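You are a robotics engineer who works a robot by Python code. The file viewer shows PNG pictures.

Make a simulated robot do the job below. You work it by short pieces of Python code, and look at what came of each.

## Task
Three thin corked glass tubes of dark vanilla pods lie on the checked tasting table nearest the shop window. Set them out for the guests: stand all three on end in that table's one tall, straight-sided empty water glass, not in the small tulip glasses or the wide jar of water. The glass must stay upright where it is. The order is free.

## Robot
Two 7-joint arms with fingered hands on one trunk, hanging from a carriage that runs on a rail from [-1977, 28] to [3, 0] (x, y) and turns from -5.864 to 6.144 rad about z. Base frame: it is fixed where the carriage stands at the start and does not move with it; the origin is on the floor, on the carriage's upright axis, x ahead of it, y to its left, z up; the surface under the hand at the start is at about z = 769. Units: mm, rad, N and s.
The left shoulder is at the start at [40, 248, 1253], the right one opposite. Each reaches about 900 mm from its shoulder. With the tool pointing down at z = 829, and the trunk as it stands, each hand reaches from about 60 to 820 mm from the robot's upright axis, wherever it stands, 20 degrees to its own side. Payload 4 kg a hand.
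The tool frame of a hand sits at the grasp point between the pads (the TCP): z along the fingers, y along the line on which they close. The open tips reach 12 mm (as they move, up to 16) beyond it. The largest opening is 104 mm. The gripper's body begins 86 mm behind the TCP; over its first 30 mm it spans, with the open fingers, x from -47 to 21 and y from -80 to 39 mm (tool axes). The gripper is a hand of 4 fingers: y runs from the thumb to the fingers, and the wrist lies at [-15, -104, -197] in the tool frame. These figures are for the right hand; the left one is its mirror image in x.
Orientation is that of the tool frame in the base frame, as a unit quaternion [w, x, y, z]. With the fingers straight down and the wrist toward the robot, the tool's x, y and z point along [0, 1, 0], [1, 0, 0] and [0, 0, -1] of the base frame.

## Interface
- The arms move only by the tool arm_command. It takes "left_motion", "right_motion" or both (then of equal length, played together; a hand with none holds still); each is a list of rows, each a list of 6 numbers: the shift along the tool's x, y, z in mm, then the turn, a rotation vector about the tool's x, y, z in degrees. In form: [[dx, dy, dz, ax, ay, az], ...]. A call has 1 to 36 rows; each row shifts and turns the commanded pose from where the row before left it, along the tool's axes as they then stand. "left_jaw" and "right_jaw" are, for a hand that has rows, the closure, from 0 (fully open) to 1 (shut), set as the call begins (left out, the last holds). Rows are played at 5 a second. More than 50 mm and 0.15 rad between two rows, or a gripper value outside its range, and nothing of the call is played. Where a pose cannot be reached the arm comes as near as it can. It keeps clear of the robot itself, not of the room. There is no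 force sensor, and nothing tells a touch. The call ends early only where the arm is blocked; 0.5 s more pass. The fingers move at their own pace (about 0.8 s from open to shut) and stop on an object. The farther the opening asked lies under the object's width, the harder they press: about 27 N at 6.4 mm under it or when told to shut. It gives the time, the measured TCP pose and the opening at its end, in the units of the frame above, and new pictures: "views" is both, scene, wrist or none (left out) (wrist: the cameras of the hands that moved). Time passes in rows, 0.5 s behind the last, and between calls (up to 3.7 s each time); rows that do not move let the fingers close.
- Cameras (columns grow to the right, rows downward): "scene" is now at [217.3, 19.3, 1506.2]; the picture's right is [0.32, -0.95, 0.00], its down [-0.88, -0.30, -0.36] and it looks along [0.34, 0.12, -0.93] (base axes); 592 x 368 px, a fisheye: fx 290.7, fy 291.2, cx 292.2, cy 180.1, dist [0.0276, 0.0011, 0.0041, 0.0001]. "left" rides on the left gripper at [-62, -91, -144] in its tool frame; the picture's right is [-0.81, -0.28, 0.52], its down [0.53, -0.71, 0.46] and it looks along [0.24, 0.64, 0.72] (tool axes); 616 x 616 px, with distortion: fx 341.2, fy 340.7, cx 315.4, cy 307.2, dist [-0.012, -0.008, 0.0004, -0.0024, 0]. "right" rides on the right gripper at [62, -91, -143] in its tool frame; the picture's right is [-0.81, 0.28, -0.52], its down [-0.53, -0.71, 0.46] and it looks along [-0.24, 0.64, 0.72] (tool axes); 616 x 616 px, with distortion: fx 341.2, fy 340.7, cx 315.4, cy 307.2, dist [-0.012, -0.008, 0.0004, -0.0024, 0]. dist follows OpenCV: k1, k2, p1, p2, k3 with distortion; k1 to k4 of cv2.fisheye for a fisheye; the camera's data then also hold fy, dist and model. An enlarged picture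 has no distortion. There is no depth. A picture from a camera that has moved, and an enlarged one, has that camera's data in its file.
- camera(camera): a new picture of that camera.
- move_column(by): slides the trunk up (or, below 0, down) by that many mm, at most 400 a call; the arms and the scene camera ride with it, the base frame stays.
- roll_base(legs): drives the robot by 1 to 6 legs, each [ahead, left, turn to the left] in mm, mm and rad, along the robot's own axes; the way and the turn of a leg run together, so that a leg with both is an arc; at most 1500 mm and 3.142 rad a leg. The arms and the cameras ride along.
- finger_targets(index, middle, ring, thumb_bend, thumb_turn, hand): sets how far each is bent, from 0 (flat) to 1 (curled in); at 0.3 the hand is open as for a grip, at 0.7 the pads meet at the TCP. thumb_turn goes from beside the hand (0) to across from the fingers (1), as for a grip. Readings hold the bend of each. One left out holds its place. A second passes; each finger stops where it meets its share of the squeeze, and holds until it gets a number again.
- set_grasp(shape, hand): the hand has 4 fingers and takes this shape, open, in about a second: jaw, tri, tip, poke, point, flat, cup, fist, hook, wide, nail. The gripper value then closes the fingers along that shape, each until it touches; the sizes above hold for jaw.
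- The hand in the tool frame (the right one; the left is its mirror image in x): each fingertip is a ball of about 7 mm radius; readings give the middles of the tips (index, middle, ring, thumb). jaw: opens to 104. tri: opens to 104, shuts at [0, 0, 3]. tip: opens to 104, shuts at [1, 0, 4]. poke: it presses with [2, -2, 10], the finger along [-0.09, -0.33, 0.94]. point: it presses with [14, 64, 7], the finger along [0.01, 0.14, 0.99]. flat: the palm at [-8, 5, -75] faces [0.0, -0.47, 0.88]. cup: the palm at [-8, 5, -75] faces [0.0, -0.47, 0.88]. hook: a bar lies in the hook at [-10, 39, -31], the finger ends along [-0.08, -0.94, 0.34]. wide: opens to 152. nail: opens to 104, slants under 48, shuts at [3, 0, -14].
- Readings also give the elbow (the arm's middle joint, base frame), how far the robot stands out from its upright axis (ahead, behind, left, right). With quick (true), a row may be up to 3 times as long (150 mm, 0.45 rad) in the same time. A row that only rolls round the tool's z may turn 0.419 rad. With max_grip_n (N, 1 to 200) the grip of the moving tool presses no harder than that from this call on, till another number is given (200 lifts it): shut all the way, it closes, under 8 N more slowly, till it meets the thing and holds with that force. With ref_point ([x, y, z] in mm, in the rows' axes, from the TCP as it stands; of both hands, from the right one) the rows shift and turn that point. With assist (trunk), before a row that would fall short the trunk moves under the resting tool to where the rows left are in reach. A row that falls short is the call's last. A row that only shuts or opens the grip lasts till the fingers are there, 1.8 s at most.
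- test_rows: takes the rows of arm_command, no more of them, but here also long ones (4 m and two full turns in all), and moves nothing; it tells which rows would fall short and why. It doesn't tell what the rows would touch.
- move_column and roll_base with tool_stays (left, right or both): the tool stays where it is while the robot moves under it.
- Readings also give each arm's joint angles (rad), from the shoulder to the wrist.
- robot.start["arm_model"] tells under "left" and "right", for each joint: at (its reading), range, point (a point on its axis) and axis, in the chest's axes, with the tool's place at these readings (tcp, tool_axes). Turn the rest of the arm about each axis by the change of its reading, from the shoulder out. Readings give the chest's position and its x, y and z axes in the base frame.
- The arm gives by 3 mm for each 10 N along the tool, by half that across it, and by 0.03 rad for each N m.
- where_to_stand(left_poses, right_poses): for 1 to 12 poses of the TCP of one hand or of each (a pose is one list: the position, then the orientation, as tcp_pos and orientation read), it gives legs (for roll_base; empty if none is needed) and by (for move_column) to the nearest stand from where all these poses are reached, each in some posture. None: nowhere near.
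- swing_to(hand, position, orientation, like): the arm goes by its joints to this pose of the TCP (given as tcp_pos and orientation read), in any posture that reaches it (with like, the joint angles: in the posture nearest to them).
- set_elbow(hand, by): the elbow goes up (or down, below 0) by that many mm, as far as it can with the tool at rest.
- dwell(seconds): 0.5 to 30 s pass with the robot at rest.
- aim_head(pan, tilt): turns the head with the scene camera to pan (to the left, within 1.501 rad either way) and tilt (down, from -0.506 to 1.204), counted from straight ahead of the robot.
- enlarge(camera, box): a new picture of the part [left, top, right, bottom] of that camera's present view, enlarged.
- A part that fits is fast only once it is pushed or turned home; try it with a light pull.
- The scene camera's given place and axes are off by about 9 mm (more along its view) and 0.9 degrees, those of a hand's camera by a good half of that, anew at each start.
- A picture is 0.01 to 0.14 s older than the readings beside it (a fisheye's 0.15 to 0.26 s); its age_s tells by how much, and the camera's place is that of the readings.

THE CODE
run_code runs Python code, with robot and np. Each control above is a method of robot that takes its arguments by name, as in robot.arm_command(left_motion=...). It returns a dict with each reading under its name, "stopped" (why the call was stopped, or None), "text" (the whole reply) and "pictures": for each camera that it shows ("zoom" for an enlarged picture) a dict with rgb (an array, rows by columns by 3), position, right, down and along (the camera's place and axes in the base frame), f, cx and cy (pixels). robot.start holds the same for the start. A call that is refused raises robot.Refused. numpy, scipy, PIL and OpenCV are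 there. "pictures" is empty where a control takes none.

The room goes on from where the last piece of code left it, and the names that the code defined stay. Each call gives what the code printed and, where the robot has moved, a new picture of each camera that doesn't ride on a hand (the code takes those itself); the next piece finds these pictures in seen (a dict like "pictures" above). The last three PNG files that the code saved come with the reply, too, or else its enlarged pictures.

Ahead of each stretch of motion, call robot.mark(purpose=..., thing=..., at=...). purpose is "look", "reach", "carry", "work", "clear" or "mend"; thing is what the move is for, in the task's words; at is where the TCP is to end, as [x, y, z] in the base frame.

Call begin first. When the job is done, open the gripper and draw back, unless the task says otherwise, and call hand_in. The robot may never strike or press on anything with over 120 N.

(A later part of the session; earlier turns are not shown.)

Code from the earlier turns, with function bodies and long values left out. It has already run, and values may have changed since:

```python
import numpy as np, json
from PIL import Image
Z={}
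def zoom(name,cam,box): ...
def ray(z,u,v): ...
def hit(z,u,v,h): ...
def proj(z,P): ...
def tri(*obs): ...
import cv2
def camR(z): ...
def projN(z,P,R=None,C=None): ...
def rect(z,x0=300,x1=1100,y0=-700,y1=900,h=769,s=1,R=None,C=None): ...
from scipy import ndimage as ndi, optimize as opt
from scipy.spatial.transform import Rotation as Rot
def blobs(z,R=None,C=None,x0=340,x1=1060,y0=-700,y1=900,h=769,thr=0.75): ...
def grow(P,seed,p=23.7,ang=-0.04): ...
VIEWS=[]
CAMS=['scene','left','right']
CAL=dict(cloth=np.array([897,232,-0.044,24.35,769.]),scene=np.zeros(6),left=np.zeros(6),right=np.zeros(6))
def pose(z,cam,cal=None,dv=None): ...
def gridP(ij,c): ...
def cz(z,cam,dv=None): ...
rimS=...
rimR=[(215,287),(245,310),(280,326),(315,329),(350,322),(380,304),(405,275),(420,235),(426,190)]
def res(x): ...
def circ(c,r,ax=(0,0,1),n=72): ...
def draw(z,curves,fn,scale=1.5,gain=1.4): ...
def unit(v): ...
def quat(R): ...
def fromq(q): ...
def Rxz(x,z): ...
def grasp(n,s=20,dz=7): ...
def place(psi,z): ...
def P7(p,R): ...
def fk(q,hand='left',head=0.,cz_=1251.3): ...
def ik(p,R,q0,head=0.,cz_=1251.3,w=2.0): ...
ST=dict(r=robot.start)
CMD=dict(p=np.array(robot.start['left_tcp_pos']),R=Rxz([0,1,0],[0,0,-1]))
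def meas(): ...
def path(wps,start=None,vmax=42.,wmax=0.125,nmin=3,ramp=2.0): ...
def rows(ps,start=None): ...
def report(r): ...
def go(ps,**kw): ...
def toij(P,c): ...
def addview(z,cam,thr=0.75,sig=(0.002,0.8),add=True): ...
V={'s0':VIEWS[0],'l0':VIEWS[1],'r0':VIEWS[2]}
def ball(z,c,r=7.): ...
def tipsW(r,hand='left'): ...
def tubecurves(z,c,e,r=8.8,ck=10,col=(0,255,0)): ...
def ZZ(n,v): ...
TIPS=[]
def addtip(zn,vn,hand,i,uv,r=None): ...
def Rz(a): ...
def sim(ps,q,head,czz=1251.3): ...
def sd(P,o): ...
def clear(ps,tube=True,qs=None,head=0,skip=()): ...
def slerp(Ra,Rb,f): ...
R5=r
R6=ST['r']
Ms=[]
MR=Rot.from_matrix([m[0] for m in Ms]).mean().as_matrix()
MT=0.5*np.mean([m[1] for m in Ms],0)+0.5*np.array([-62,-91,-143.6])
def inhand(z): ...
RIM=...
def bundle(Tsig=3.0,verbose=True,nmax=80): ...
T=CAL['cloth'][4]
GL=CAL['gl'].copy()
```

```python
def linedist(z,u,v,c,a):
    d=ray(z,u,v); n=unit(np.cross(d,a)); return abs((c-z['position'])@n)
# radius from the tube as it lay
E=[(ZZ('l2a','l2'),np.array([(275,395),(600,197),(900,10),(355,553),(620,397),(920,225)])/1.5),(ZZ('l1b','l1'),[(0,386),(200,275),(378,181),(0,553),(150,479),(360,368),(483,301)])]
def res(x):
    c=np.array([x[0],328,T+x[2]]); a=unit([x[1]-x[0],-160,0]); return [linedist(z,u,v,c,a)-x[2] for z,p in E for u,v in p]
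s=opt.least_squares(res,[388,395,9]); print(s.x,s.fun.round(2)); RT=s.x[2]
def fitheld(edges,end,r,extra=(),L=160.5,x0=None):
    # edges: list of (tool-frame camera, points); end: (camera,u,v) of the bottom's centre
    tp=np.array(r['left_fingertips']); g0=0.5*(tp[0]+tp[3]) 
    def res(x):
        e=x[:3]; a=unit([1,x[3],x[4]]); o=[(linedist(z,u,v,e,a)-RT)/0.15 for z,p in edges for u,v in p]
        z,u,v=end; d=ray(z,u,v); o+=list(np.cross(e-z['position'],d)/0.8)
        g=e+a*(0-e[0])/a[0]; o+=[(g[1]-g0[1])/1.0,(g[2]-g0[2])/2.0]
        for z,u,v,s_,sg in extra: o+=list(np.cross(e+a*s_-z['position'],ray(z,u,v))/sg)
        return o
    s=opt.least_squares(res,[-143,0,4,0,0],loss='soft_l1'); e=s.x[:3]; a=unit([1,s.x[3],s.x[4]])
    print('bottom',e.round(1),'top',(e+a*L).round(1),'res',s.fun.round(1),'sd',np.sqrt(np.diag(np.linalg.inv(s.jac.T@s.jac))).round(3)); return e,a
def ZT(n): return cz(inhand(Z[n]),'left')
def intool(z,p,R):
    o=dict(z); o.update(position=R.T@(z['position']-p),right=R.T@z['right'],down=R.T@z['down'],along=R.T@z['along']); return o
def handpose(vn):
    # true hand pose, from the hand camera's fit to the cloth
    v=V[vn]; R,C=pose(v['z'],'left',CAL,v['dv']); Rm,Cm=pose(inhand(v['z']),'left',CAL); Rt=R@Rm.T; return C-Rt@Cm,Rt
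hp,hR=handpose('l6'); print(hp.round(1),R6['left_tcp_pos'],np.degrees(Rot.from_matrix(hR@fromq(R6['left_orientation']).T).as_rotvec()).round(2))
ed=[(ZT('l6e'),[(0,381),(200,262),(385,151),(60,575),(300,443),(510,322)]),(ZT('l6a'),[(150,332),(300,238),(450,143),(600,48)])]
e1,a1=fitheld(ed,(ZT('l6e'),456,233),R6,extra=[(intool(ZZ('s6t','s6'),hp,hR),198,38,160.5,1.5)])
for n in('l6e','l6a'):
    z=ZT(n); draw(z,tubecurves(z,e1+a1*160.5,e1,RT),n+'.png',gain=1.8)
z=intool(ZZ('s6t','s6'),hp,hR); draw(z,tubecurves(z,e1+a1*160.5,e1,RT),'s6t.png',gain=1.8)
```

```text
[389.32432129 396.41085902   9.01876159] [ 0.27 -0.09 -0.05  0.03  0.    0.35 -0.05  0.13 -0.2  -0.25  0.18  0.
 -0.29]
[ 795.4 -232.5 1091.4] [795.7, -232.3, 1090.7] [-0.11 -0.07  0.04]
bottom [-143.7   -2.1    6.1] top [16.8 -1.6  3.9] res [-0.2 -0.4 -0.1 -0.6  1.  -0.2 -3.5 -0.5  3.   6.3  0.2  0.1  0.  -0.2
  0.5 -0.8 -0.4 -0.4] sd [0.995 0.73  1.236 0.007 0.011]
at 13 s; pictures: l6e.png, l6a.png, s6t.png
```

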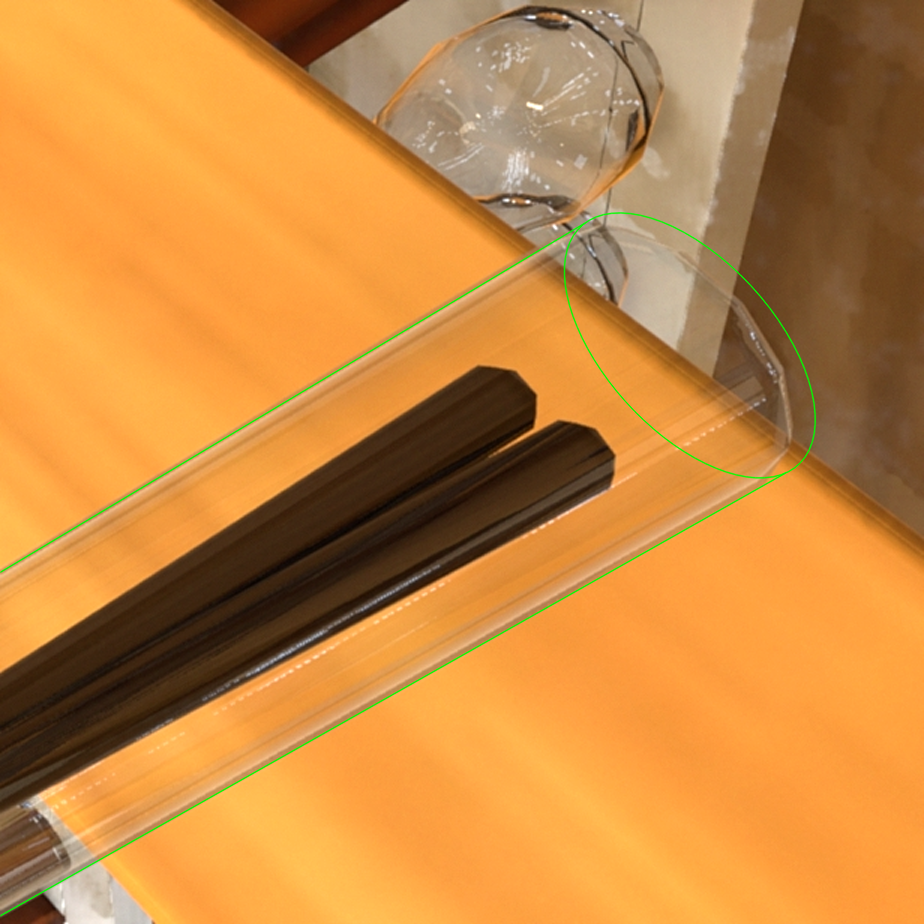

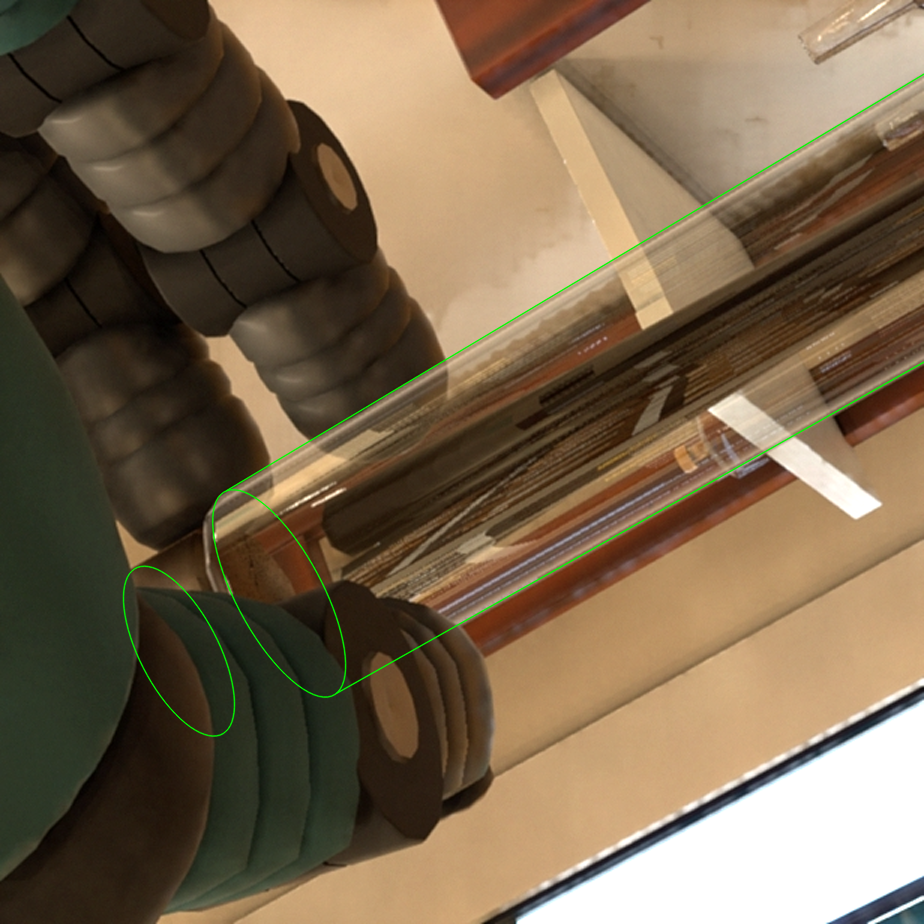

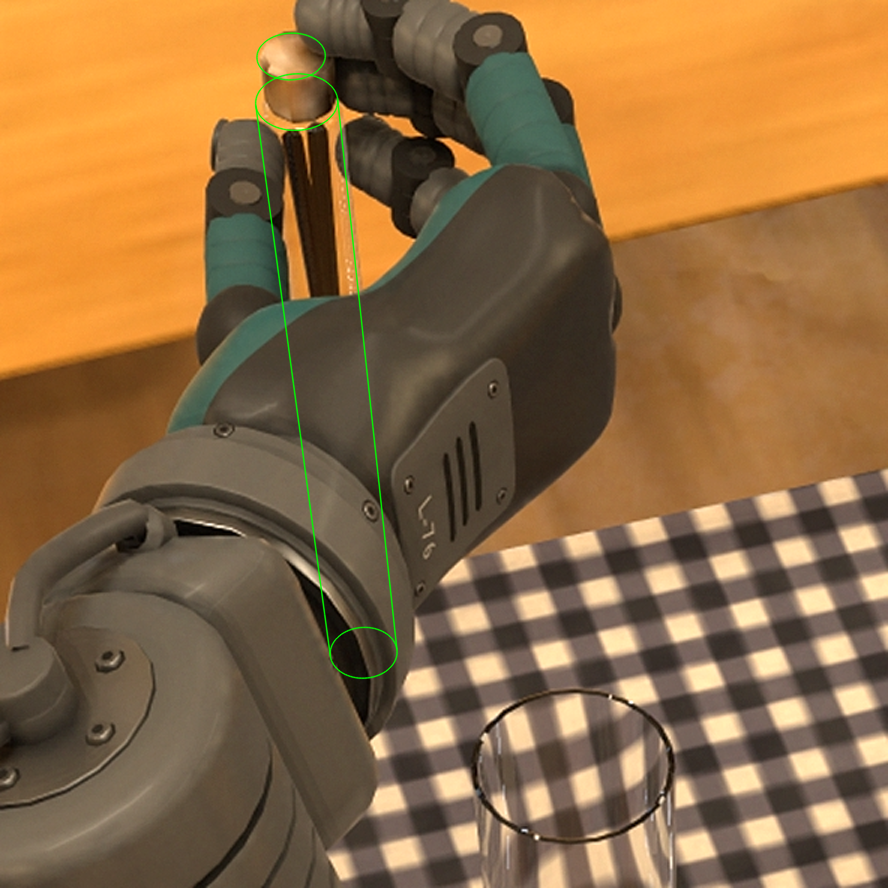

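```python
zoom('s6b','scene',[265,68,305,102]); zoom('r6b','right',[5,275,75,325])
for n,v in(('s6b','s6'),('r6b','r6')):
    z=ZZ(n,v); draw(z,[(circ([GL[0],GL[1],T],29),(255,0,0)),(circ([GL[0],GL[1],T+8],27),(0,255,255)),(circ([GL[0],GL[1],T+16],27),(0,255,0))],n+'.png',gain=2)
```

```text
s6b {'position': [184.1, -117.2, 1507.1], 'right': [-0.3259, -0.9454, -0.0001], 'down': [-0.8811, 0.3038, -0.3624], 'along': [0.3426, -0.118, -0.932], 'f': 2208.4, 'cx': 353.5, 'cy': 1045.2, 'age_s': 0.169, 'rgb': (592, 592, 3)}
r6b {'position': [462.5, -327.6, 1353.8], 'right': [-0.2755, -0.8107, 0.5164], 'down': [-0.89, 0.0122, -0.4558], 'along': [0.3632, -0.5852, -0.7249], 'f': 2908.9, 'cx': 2671.7, 'cy': 371.0, 'age_s': 0.087, 'rgb': (616, 616, 3)}
at 13 s; pictures: s6b.png, r6b.png
```

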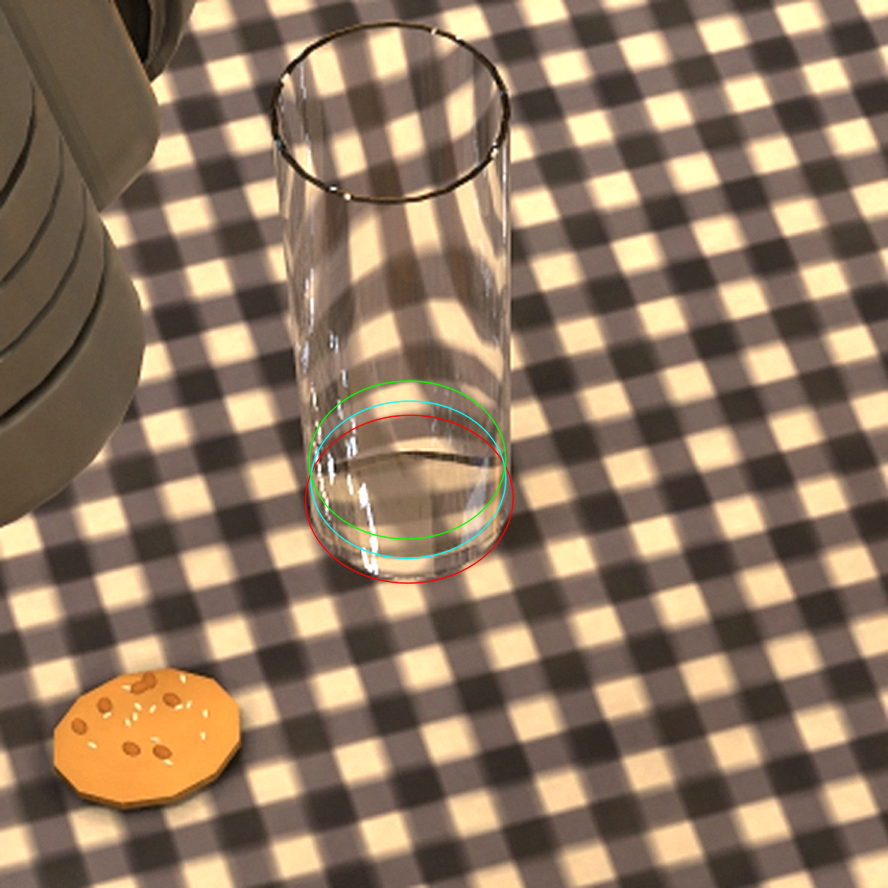

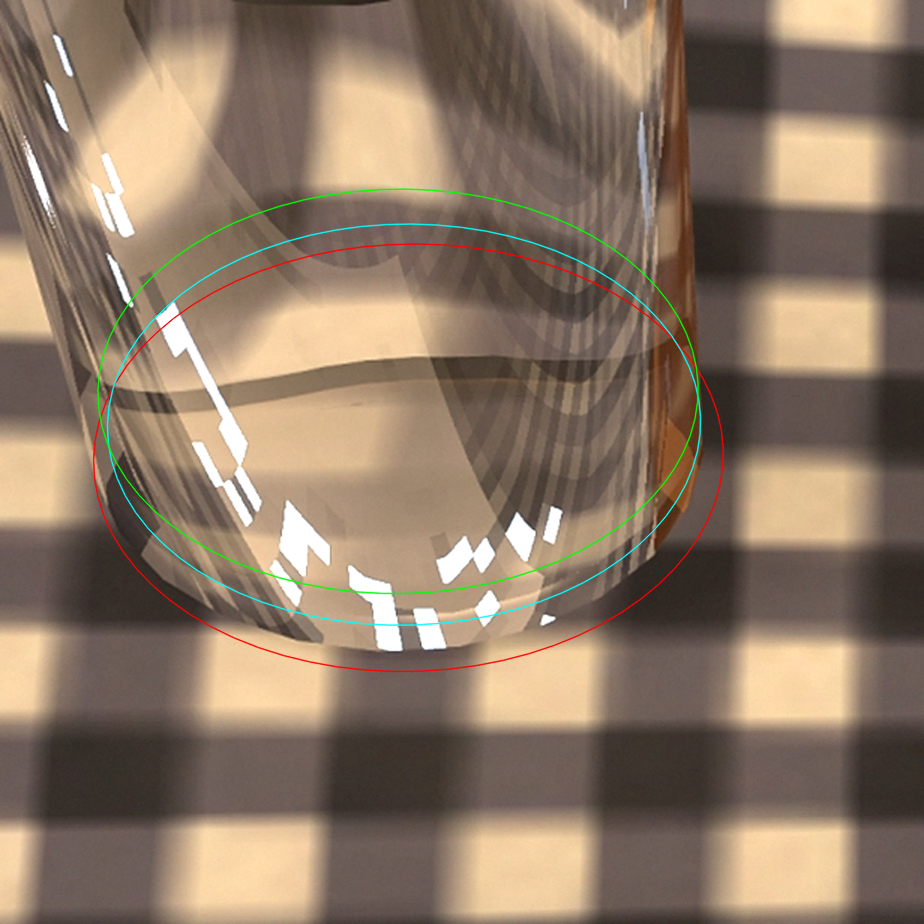

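```python
def sync(vn=None):
    p,R=meas()
    if vn is not None:
        a,b=handpose(vn); p=0.5*(p+a); R=slerp(R,b,0.5)
    CMD['p'],CMD['R']=p,R
def handfor(foot,axis,psi,e,a):
    # hand pose that puts the held tube's foot (tool: e, axis a) at foot with this axis; fingers heading psi
    Rw=Rxz(axis,[np.cos(psi),np.sin(psi),0]); Rt=Rxz(a,[0,0,1]); R=Rw@Rt.T
    return np.array(foot,float)-R@e,R
def gp(rho,azdeg,z): return np.array([GL[0]+rho*np.cos(np.radians(azdeg)),GL[1]+rho*np.sin(np.radians(azdeg)),z])
sync('l6')
e1=e1+a1*0.8
ax1=unit(gp(14,-36,944)-gp(12.5,-36,784)); PSI1=-0.08
pA=handfor(gp(11,-36,922),ax1,PSI1,e1,a1); pB=handfor(gp(12.5,-36,784),ax1,PSI1,e1,a1)
ps=path([pA],vmax=20,ramp=1.5); print(len(ps),pA[0],pB[0])
print(robot.test_rows(left_motion=rows(ps+path([pB],start=pA,vmax=25)))['text'])
r=go(ps,views='both'); Z['l7']=r['pictures']['left']; Z['s7']=r['pictures']['scene']; R7=r
Image.fromarray(Z['l7']['rgb']).save('l7.png')
```

```text
5 [ 790.42089019 -290.89195735 1064.98629831] [ 791.63441568 -291.77363523  926.98629831]
every row is in reach
left fingertips at the last pose, as now bent (base frame): [[794.0, -304.0, 920.0], [794.0, -305.0, 937.0], [791.0, -297.0, 953.0], [795.0, -277.0, 926.0]]
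t 14.2 stopped None tcp [ 789.7 -290.8 1064.1] err [-0.7  0.1 -0.9] [0.19 0.11 0.2 ] w 9.7
 tips [[-6.2, 11.8, 4.2], [11.0, 12.8, 4.1], [26.7, 5.2, 0.4], [0.3, -14.8, 2.2]] bend [0.66, 0.66, 0.7, 0.65, 1.0]
 q [0.803, 0.51, -0.805, 1.339, -0.454, -0.476, -0.267] elbow [447.4, 141.4, 1066.9] chest [1.0, -0.0, 1253.4] [0.5, -0.8, -0.652]
at 14 s; pictures: scene, l7.png
```

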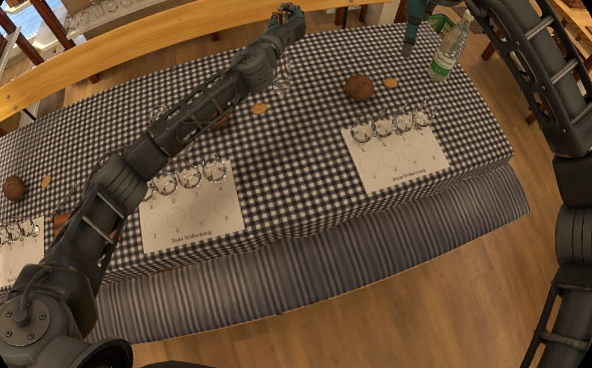

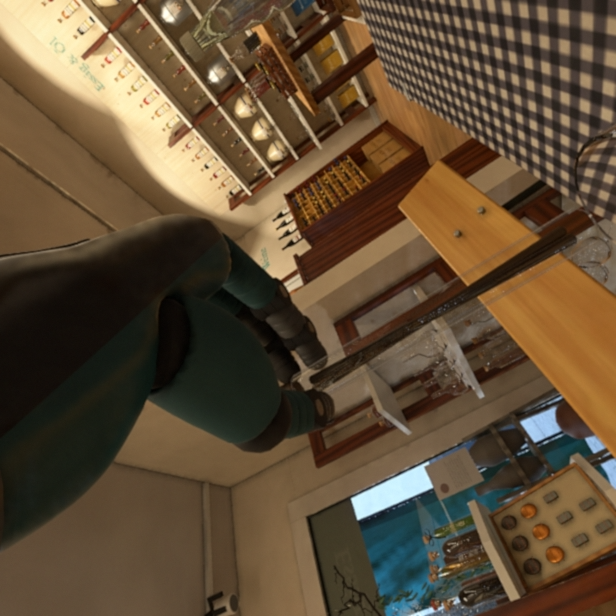

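```python
V['l7']=addview(Z['l7'],'left',add=False); V['l7']['r']=R7
hp,hR=handpose('l7'); print(hp.round(1),'foot',(hp+hR@e1).round(1),'rel',(hp+hR@e1-GL[:3]).round(1))
zoom('r7g','right',[0,170,105,275]); zoom('l7g','left',[476,120,616,280]); zoom('s7g','scene',[250,10,320,100])
for n,v in(('r7g','r6'),('l7g','l7'),('s7g','s6')):
    z=ZZ(n,v); draw(z,[(circ(GL[:3],GL[3]),(255,0,0))]+tubecurves(z,hp+hR@(e1+a1*160),hp+hR@e1,RT),n+'.png',gain=1.8,scale=1.2)
```

```text
view left 60 of 61 med 0.1 [ 0.13 -0.26 -0.09] [ 0.4 -0.2  1.8]
[ 791.1 -292.1 1065. ] foot [ 794.7 -289.5  922. ] rel [10.  -7.2 13.1]
r7g {'position': [462.4, -327.7, 1353.9], 'right': [-0.2758, -0.8102, 0.517], 'down': [-0.8901, 0.0123, -0.4556], 'along': [0.3627, -0.5859, -0.7246], 'f': 1923.2, 'cx': 1803.7, 'cy': 793.6, 'age_s': 0.106, 'rgb': (616, 616, 3)}
l7g {'position': [654.0, -189.5, 1004.1], 'right': [0.5189, 0.2378, -0.8211], 'down': [0.521, 0.6735, 0.5243], 'along': [0.6777, -0.6999, 0.2256], 'f': 1267.2, 'cx': -569.1, 'cy': 717.6, 'age_s': 0.11, 'rgb': (616, 616, 3)}
s7g {'position': [184.0, -117.2, 1507.1], 'right': [-0.3263, -0.9453, -0.0001], 'down': [-0.881, 0.3041, -0.3624], 'along': [0.3426, -0.1182, -0.932], 'f': 1571.8, 'cx': 340.0, 'cy': 1034.2, 'age_s': 0.188, 'rgb': (592, 592, 3)}
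at 14 s; pictures: r7g.png, l7g.png, s7g.png
```

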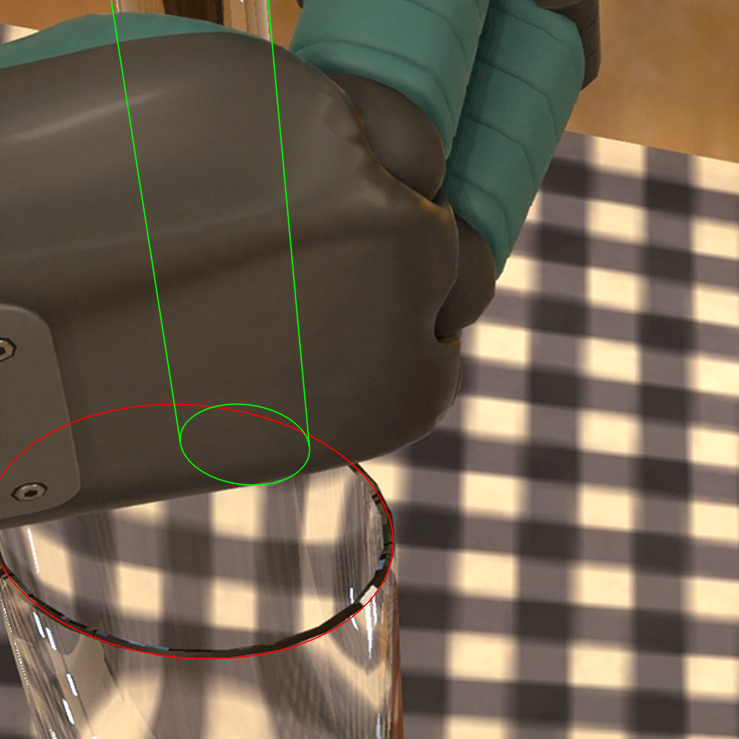

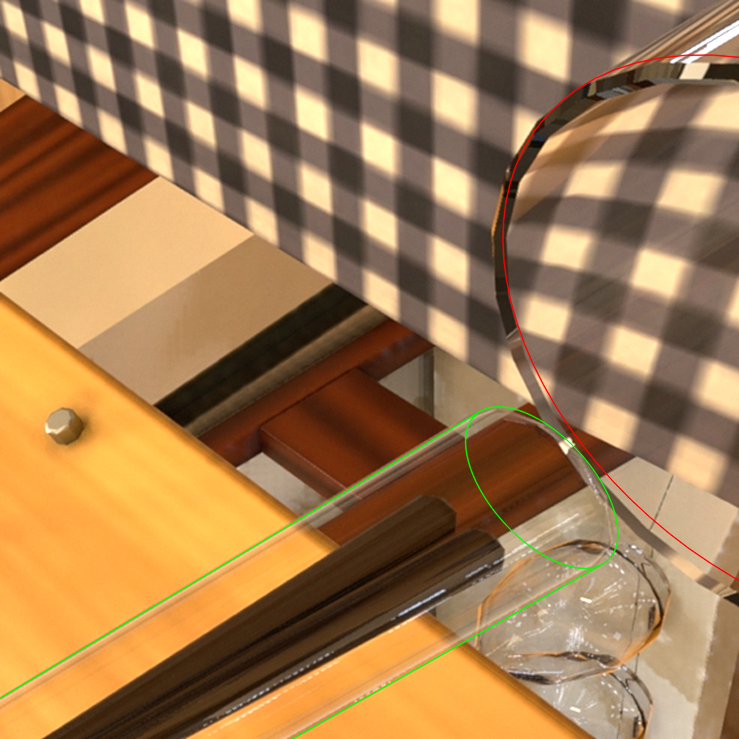

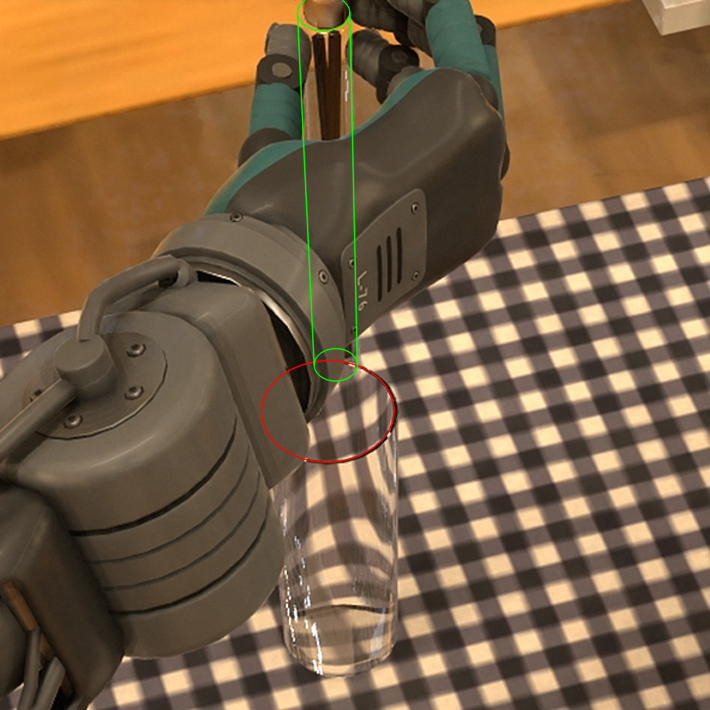

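```python
sync('l7')
pB=handfor(gp(12.0,-36,785),ax1,PSI1,e1,a1)
ps=path([pB],vmax=22,ramp=2.5); print(len(ps))
qs=[q for q,_ in sim(ps,np.array(ST['r']['left_joint angles']),-0.654)]
print(clear(ps,qs=qs,head=-0.654,skip=('glass',)))
r=go(ps,views='both'); Z['l8']=r['pictures']['left']; R8=r
Image.fromarray(Z['l8']['rgb']).save('l8.png')
zoom('r8g','right',[0,170,105,275]); zoom('l8a','left',[260,260,440,440])
for n in('r8g','l8a'): draw(Z[n],[],n+'.png',gain=1.8,scale=1.2)
```

```text
9
[('tulip3', (45, 8, 35)), ('tulip2', (72, 8, 34)), ('bowl', (87, 8, 17)), ('tulip1', (109, 8, 33)), ('jar', (138, 8, 35))]
t 16.3 stopped None tcp [ 791.2 -292.   927.5] err [-0.  -0.5 -0.5] [-0.39  0.14 -0.2 ] w 9.7
 tips [[-6.2, 11.8, 4.2], [11.0, 12.8, 4.1], [26.7, 5.2, 0.4], [0.3, -14.8, 2.2]] bend [0.66, 0.66, 0.7, 0.65, 1.0]
 q [0.6, 0.227, -0.475, 0.995, -1.501, -0.195, 0.396] elbow [380.3, 94.8, 1005.4] chest [0.9, -0.2, 1253.1] [0.5, -0.8, -0.652]
r8g {'position': [462.3, -327.9, 1353.9], 'right': [-0.2759, -0.8102, 0.5171], 'down': [-0.8902, 0.0124, -0.4555], 'along': [0.3626, -0.586, -0.7246], 'f': 1923.2, 'cx': 1803.7, 'cy': 793.6, 'age_s': 0.08, 'rgb': (616, 616, 3)}
l8a {'position': [654.0, -189.4, 867.5], 'right': [0.5176, 0.2299, -0.8241], 'down': [0.5267, 0.6735, 0.5186], 'along': [0.6744, -0.7024, 0.2276], 'f': 1160.0, 'cx': 188.6, 'cy': 161.2, 'age_s': 0.118, 'rgb': (616, 616, 3)}
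at 16 s; pictures: scene, l8.png, r8g.png, l8a.png
```

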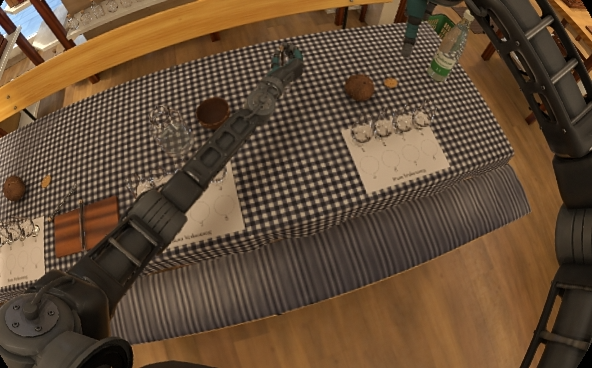

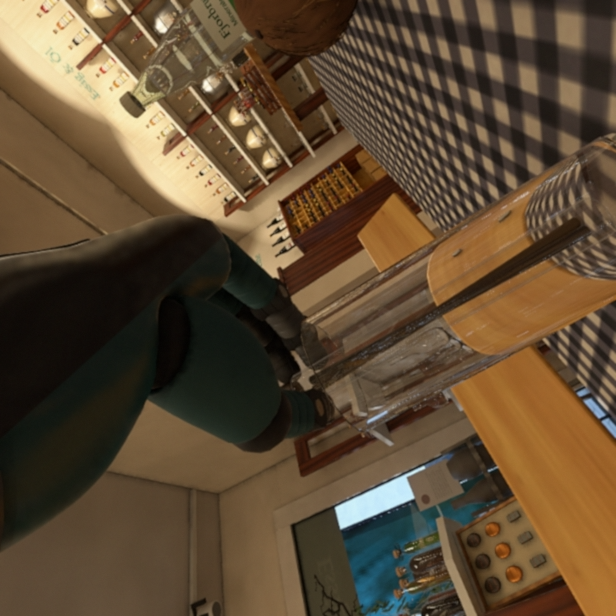

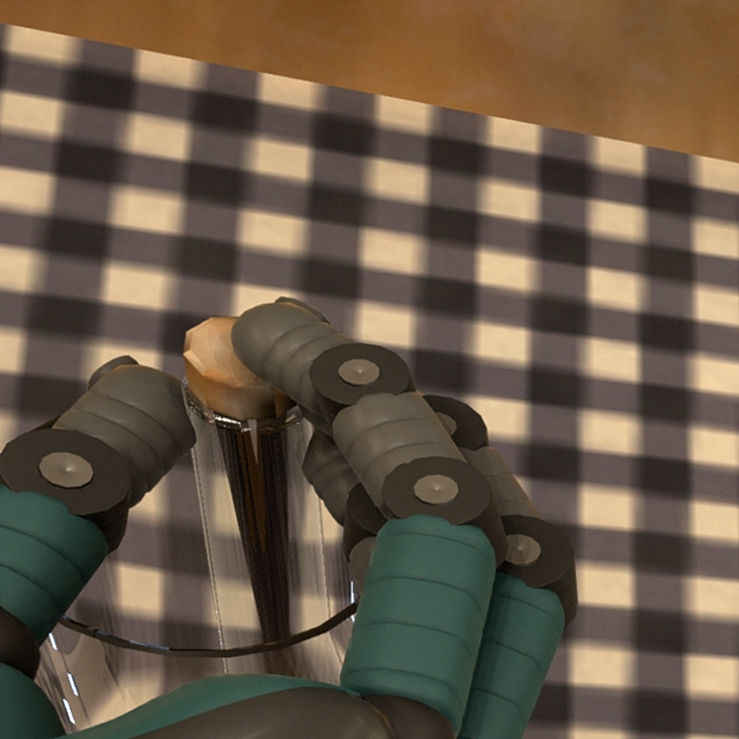

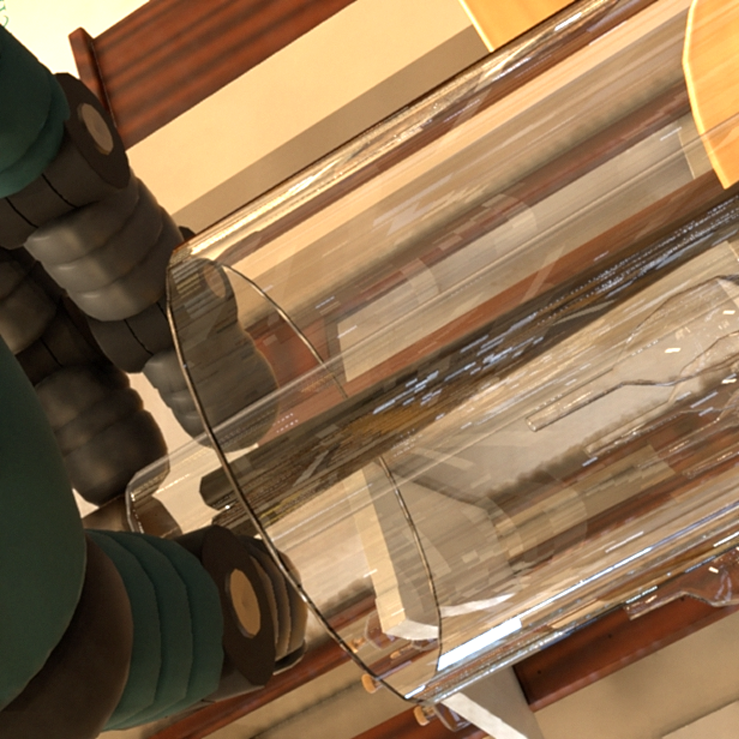

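```python
V['l8']=addview(Z['l8'],'left',add=False); V['l8']['r']=R8
hp,hR=handpose('l8'); print(hp.round(1),'foot',(hp+hR@e1).round(1),'rel',(hp+hR@e1-GL[:3]).round(1),'top rel',(hp+hR@(e1+160*a1)-GL[:3]).round(1))
zoom('l8e','left',[466,125,616,325])
z=ZZ('l8e','l8'); draw(z,[(circ([GL[0],GL[1],T],27),(255,0,0)),(circ([GL[0],GL[1],T+10],25),(0,255,255))]+tubecurves(z,hp+hR@(e1+a1*160),hp+hR@e1,RT),'l8e.png',gain=1.8)
draw(z,[],'l8e2.png',gain=1.8)
```

```text
view left 66 of 69 med 0.17 [ 0.04 -0.15 -0.3 ] [3.3 1.2 2.3]
[ 793.3 -291.4  929. ] foot [ 796.3 -289.9  786. ] rel [  11.6   -7.6 -123. ] top rel [13.1 -7.8 37. ]
l8e {'position': [654.0, -189.4, 867.5], 'right': [0.5176, 0.2299, -0.8241], 'down': [0.5267, 0.6735, 0.5186], 'along': [0.6744, -0.7024, 0.2276], 'f': 1019.8, 'cx': -372.6, 'cy': 561.8, 'age_s': 0.118, 'rgb': (616, 616, 3)}
at 16 s; pictures: l8e.png, l8e2.png
```

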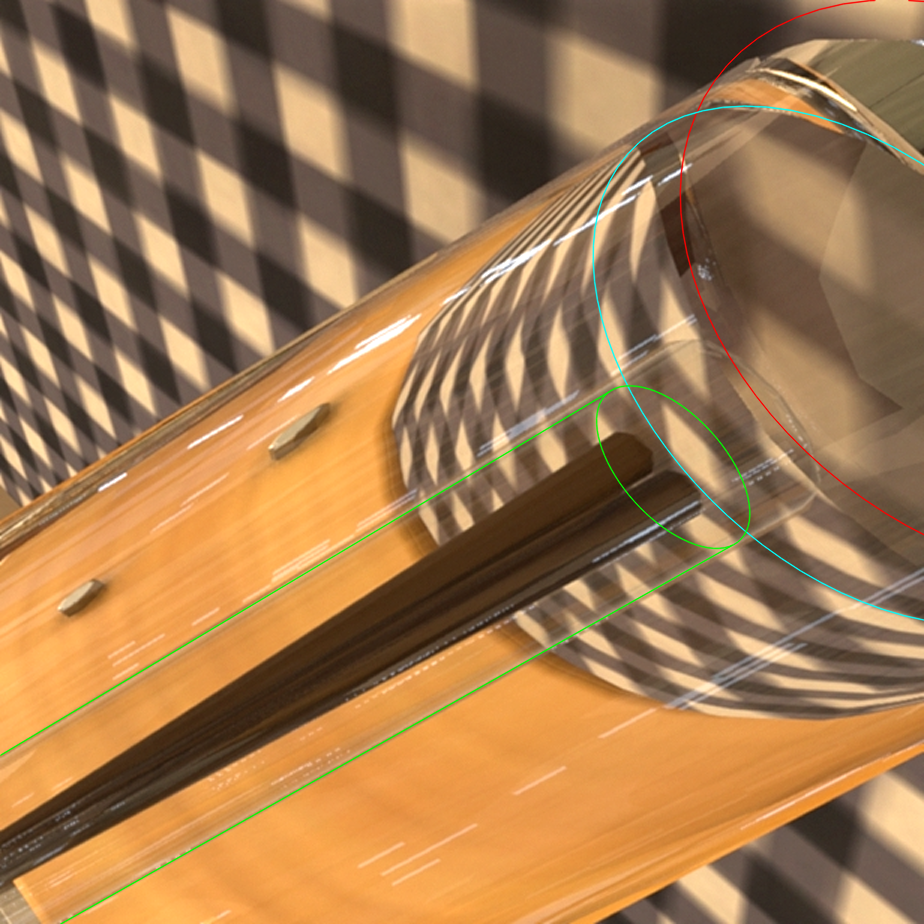

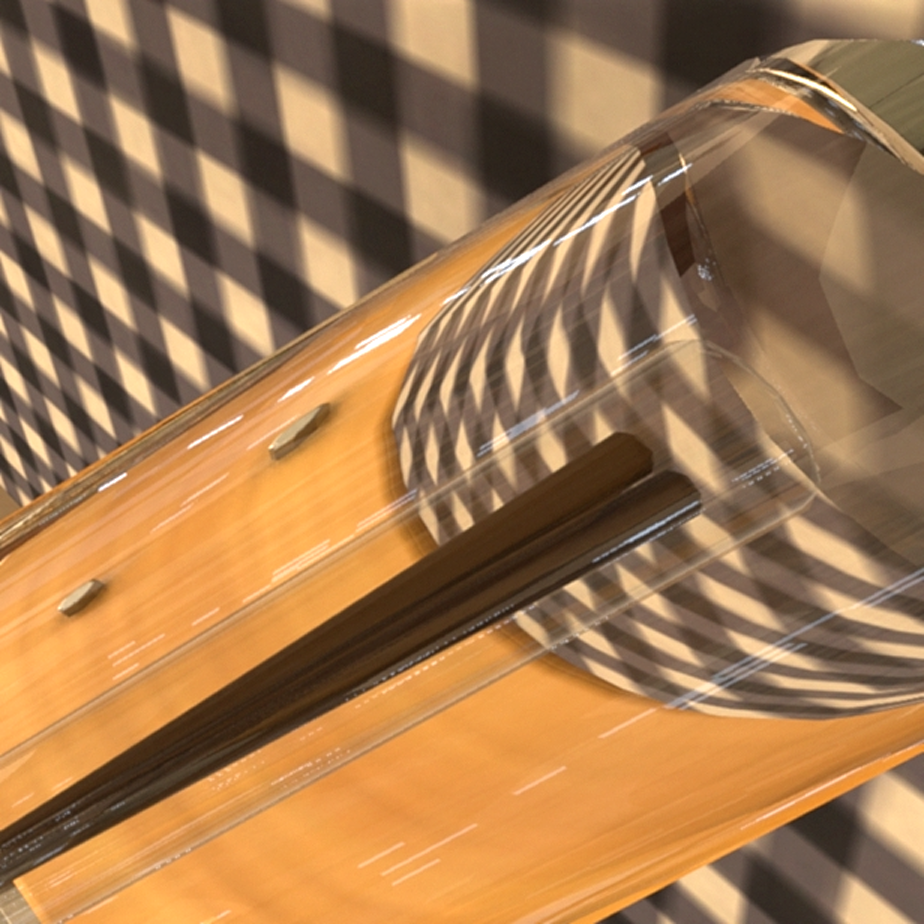

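```python
sync()
robot.mark(purpose='clear',thing='first vanilla tube, standing in the glass',at=[float(v) for v in CMD['p']+[0,0,60]])
r=go([(CMD['p']+[0,0,-1.0],CMD['R'])]*3,left_jaw=0.72,views='wrist'); Z['l9']=r['pictures']['left']; R9=r
zoom('r9g','right',[0,170,105,275]); zoom('l9e','left',[466,125,616,325]); zoom('l9a','left',[260,260,440,440])
for n in('r9g','l9a','l9e'): draw(Z[n],[],n+'.png',gain=1.8,scale=1.2)
```

```text
t 17.6 stopped None tcp [ 790.2 -292.   927.3] err [-1.   0.   0.8] [0. 0. 0.] w 28.4
 tips [[-6.0, 22.5, 3.6], [11.8, 21.8, 3.6], [27.1, 21.8, -0.1], [-0.1, -22.9, 3.8]] bend [0.58, 0.59, 0.59, 0.59, 1.0]
 q [0.602, 0.229, -0.478, 0.991, -1.504, -0.197, 0.403] elbow [380.1, 91.8, 1010.0] chest [0.9, -0.1, 1253.1] [0.5, -0.8, -0.652]
r9g {'position': [462.3, -327.9, 1353.8], 'right': [-0.2759, -0.8103, 0.517], 'down': [-0.8902, 0.0125, -0.4555], 'along': [0.3626, -0.5859, -0.7247], 'f': 1923.2, 'cx': 1803.7, 'cy': 793.6, 'age_s': 0.089, 'rgb': (616, 616, 3)}
l9e {'position': [654.8, -189.9, 867.0], 'right': [0.5188, 0.2302, -0.8233], 'down': [0.5264, 0.6728, 0.5198], 'along': [0.6736, -0.703, 0.2279], 'f': 1019.8, 'cx': -372.6, 'cy': 561.8, 'age_s': 0.091, 'rgb': (616, 616, 3)}
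l9a {'position': [654.8, -189.9, 867.0], 'right': [0.5188, 0.2302, -0.8233], 'down': [0.5264, 0.6728, 0.5198], 'along': [0.6736, -0.703, 0.2279], 'f': 1160.0, 'cx': 188.6, 'cy': 161.2, 'age_s': 0.091, 'rgb': (616, 616, 3)}
at 18 s; pictures: scene, r9g.png, l9a.png, l9e.png
```

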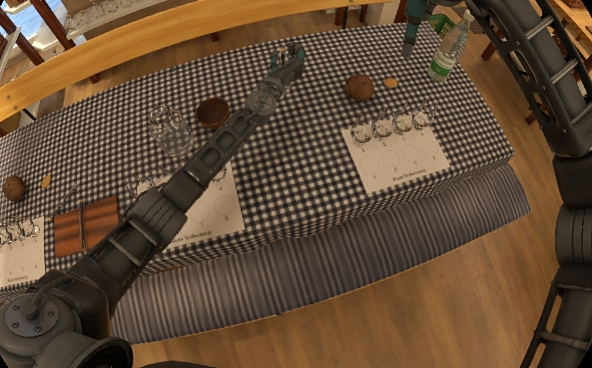

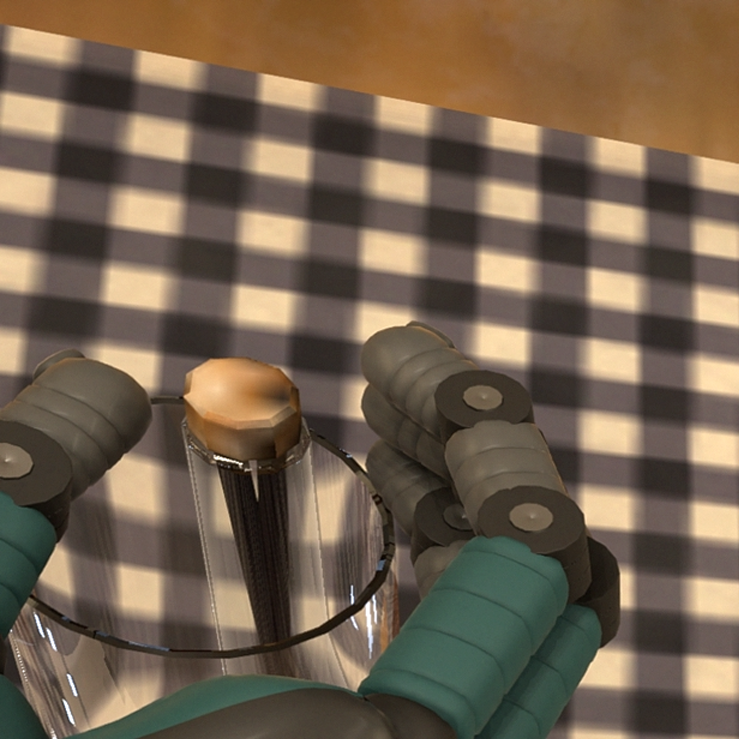

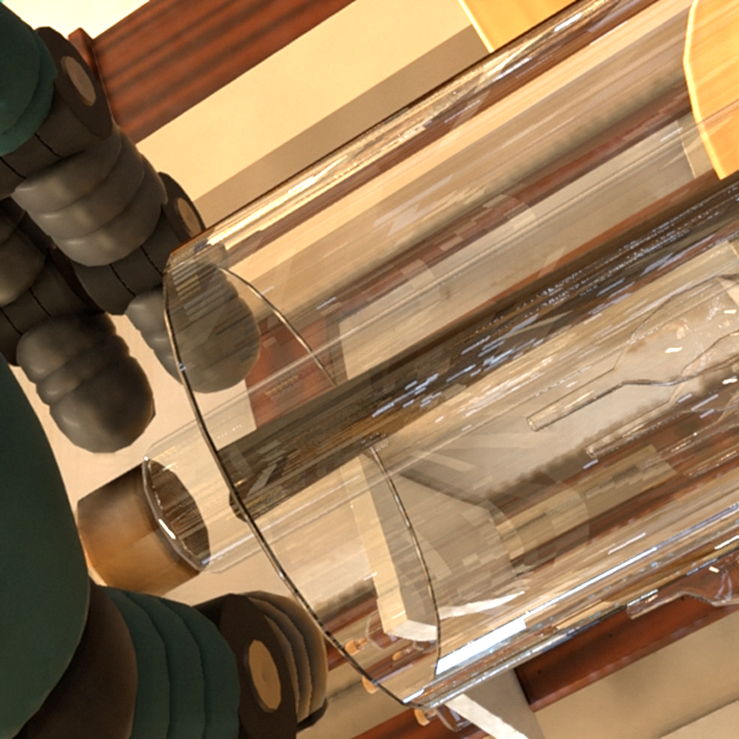

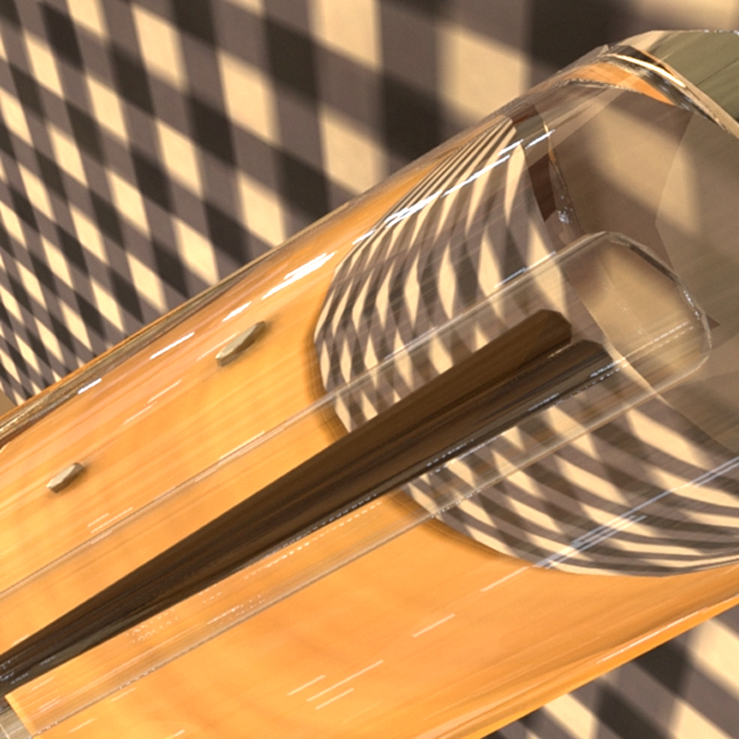

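```python
print('A cork',tri((ZZ('A','s0'),87,200),(ZZ('LA','l0'),65,349)), hit(ZZ('LA','l0'),63,352,T+9),hit(ZZ('A','s0'),86,200,T+9))
print('A end',hit(ZZ('LA','l0'),228,49,T+9),hit(ZZ('A','s0'),414,131,T+9))
print('B cork',tri((ZZ('A','s0'),388,241),(ZZ('LA','l0'),336,143)))
print('B end',tri((ZZ('A','s0'),226,528),(ZZ('LA','l0'),540,543)))
print('board corner',tri((ZZ('A','s0'),138,209),(ZZ('LA','l0'),115,315)))
HEAD=-0.654
sync(); p0,R0=CMD['p'].copy(),CMD['R'].copy()
for n in 'BA':
    pg,Rg=grasp(n,s=17,dz=5)
    ps=path([(p0+[-5,0,70],R0),(np.array([690,-60,1090.]),slerp(R0,Rg,0.3)),(np.array([620,250,1050.]),slerp(R0,Rg,0.75)),(pg+[0,0,70],Rg)],vmax=45,wmax=0.135)
    t=robot.test_rows(left_motion=rows(ps)+[[0,0,70,0,0,0]]); print(n,len(ps),t['text'])
    o=sim(ps,np.array(ST['r']['left_joint angles']),HEAD); print(np.round([q for q,_ in o][::3]+[o[-1][0]],2))
    print(clear(ps,tube=False,qs=[q for q,_ in o],head=HEAD))
```

```text
A cork (array([587.2, 595. , 775.6]), [0.5, 0.5]) [584.9033254  595.3162654  778.75501067] [585.98502792 592.89164884 778.75501067]
A end [675.60010038 463.21130265 778.75501067] [675.08962653 459.67265311 778.75501067]
B cork (array([605.8, 436.9, 790.8]), [0.1, 0.1])
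B end (array([444.9, 439.5, 791. ]), [0.9, 0.9])
board corner (array([587.5, 563.7, 782.5]), [0.1, 0.1])
B 23 every row is in reach
left fingertips at the last pose, as now bent (base frame): [[579.0, 415.0, 789.0], [596.0, 415.0, 789.0], [612.0, 414.0, 793.0], [586.0, 460.0, 791.0]]
[[ 0.61  0.25 -0.51  1.04 -1.29 -0.21  0.22]
 [ 0.73  0.65 -0.84  1.53 -0.35 -0.56 -0.23]
 [ 0.68  1.11 -0.8   2.    0.14 -0.72 -0.23]
 [ 0.63  1.68 -0.79  2.22  0.67 -0.5  -0.14]
 [ 0.89  2.05 -1.12  2.19  1.93 -0.38 -1.16]
 [ 1.15  2.17 -1.4   1.97  2.36 -0.81 -1.6 ]
 [ 1.18  2.11 -1.63  1.66  2.49 -1.04 -1.84]
 [ 1.23  1.9  -1.95  1.26  2.66 -1.15 -2.09]
 [ 1.23  1.87 -2.    1.22  2.69 -1.16 -2.11]]
[('glass', (20, 0, 0)), ('tulip3', (49, 0, 23)), ('tulip2', (75, 0, 22)), ('bowl', (93, 0, 17)), ('tulip1', (111, 0, 21))]
A 28 every row is in reach
left fingertips at the last pose, as now bent (base frame): [[613.0, 586.0, 781.0], [603.0, 600.0, 781.0], [594.0, 614.0, 785.0], [572.0, 566.0, 782.0]]
[[ 0.61  0.25 -0.51  1.04 -1.29 -0.21  0.23]
 [ 0.65  0.53 -0.72  1.49 -0.58 -0.57 -0.14]
 [ 0.4   0.67 -0.52  1.94 -0.52 -0.94 -0.04]
 [ 0.17  0.68 -0.29  2.2  -0.52 -1.23  0.12]
 [-0.01  0.61 -0.03  2.35 -0.46 -1.44  0.24]
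 [-0.17  0.48  0.34  2.46 -0.31 -1.55  0.29]
 [-0.25  0.33  0.78  2.44 -0.03 -1.57  0.25]
 [-0.29  0.26  1.09  2.24  0.18 -1.47  0.17]
 [-0.31  0.29  1.27  1.9   0.31 -1.33  0.1 ]
 [-0.3   0.38  1.34  1.59  0.37 -1.23  0.05]
 [-0.3   0.38  1.34  1.59  0.37 -1.23  0.05]]
[('glass', (19, 0, 0)), ('tulip4', (22, 27, 2)), ('tulip3', (49, 0, 23)), ('tulip2', (75, 0, 22)), ('tulip5', (86, 27, 7))]
at 18 s; pictures: scene
```

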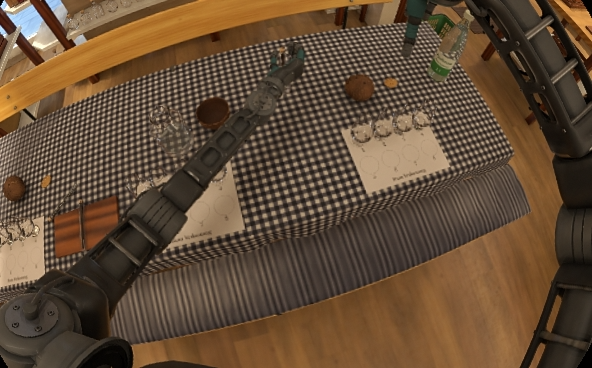

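```python
def rect2(z,cx,cy,h,half=50,s=0.125):
    g=np.arange(half,-half,-s); X,Y=np.meshgrid(cx+g,cy+g,indexing='ij')
    uv,d=projN(z,np.stack([X,Y,np.full(X.shape,h)],-1))
    im=cv2.remap(z['rgb'],uv[...,0].astype('f4'),uv[...,1].astype('f4'),cv2.INTER_CUBIC); im=np.clip(im.astype('f4')*2,0,255).astype('u1')
    for k in range(-half+10,half,10):
        p=int((half-k)/s); im[p,::6]=(0,255,0); im[::6,p]=(0,255,0)
        cv2.putText(im,str(int(cx+k)),(2,p-2),0,0.45,(255,255,0),1); cv2.putText(im,str(int(cy+k)),(p+2,12),0,0.45,(255,255,0),1)
    return im
zoom('s9A','scene',[35,180,95,240])
Image.fromarray(np.hstack([rect2(ZZ('A','s0'),590,570,781),rect2(ZZ('LA','l0'),590,570,781)])).save('a1.png')
Image.fromarray(rect2(ZZ('s9A','s6'),590,570,781)).save('a2.png')
```

```text
s9A {'position': [184.0, -117.3, 1506.8], 'right': [-0.3263, -0.9453, 0.0], 'down': [-0.881, 0.3041, -0.3624], 'along': [0.3425, -0.1182, -0.932], 'f': 1470.6, 'cx': 1756.1, 'cy': 91.8, 'age_s': 0.169, 'rgb': (592, 592, 3)}
at 18 s; pictures: a1.png, a2.png
```

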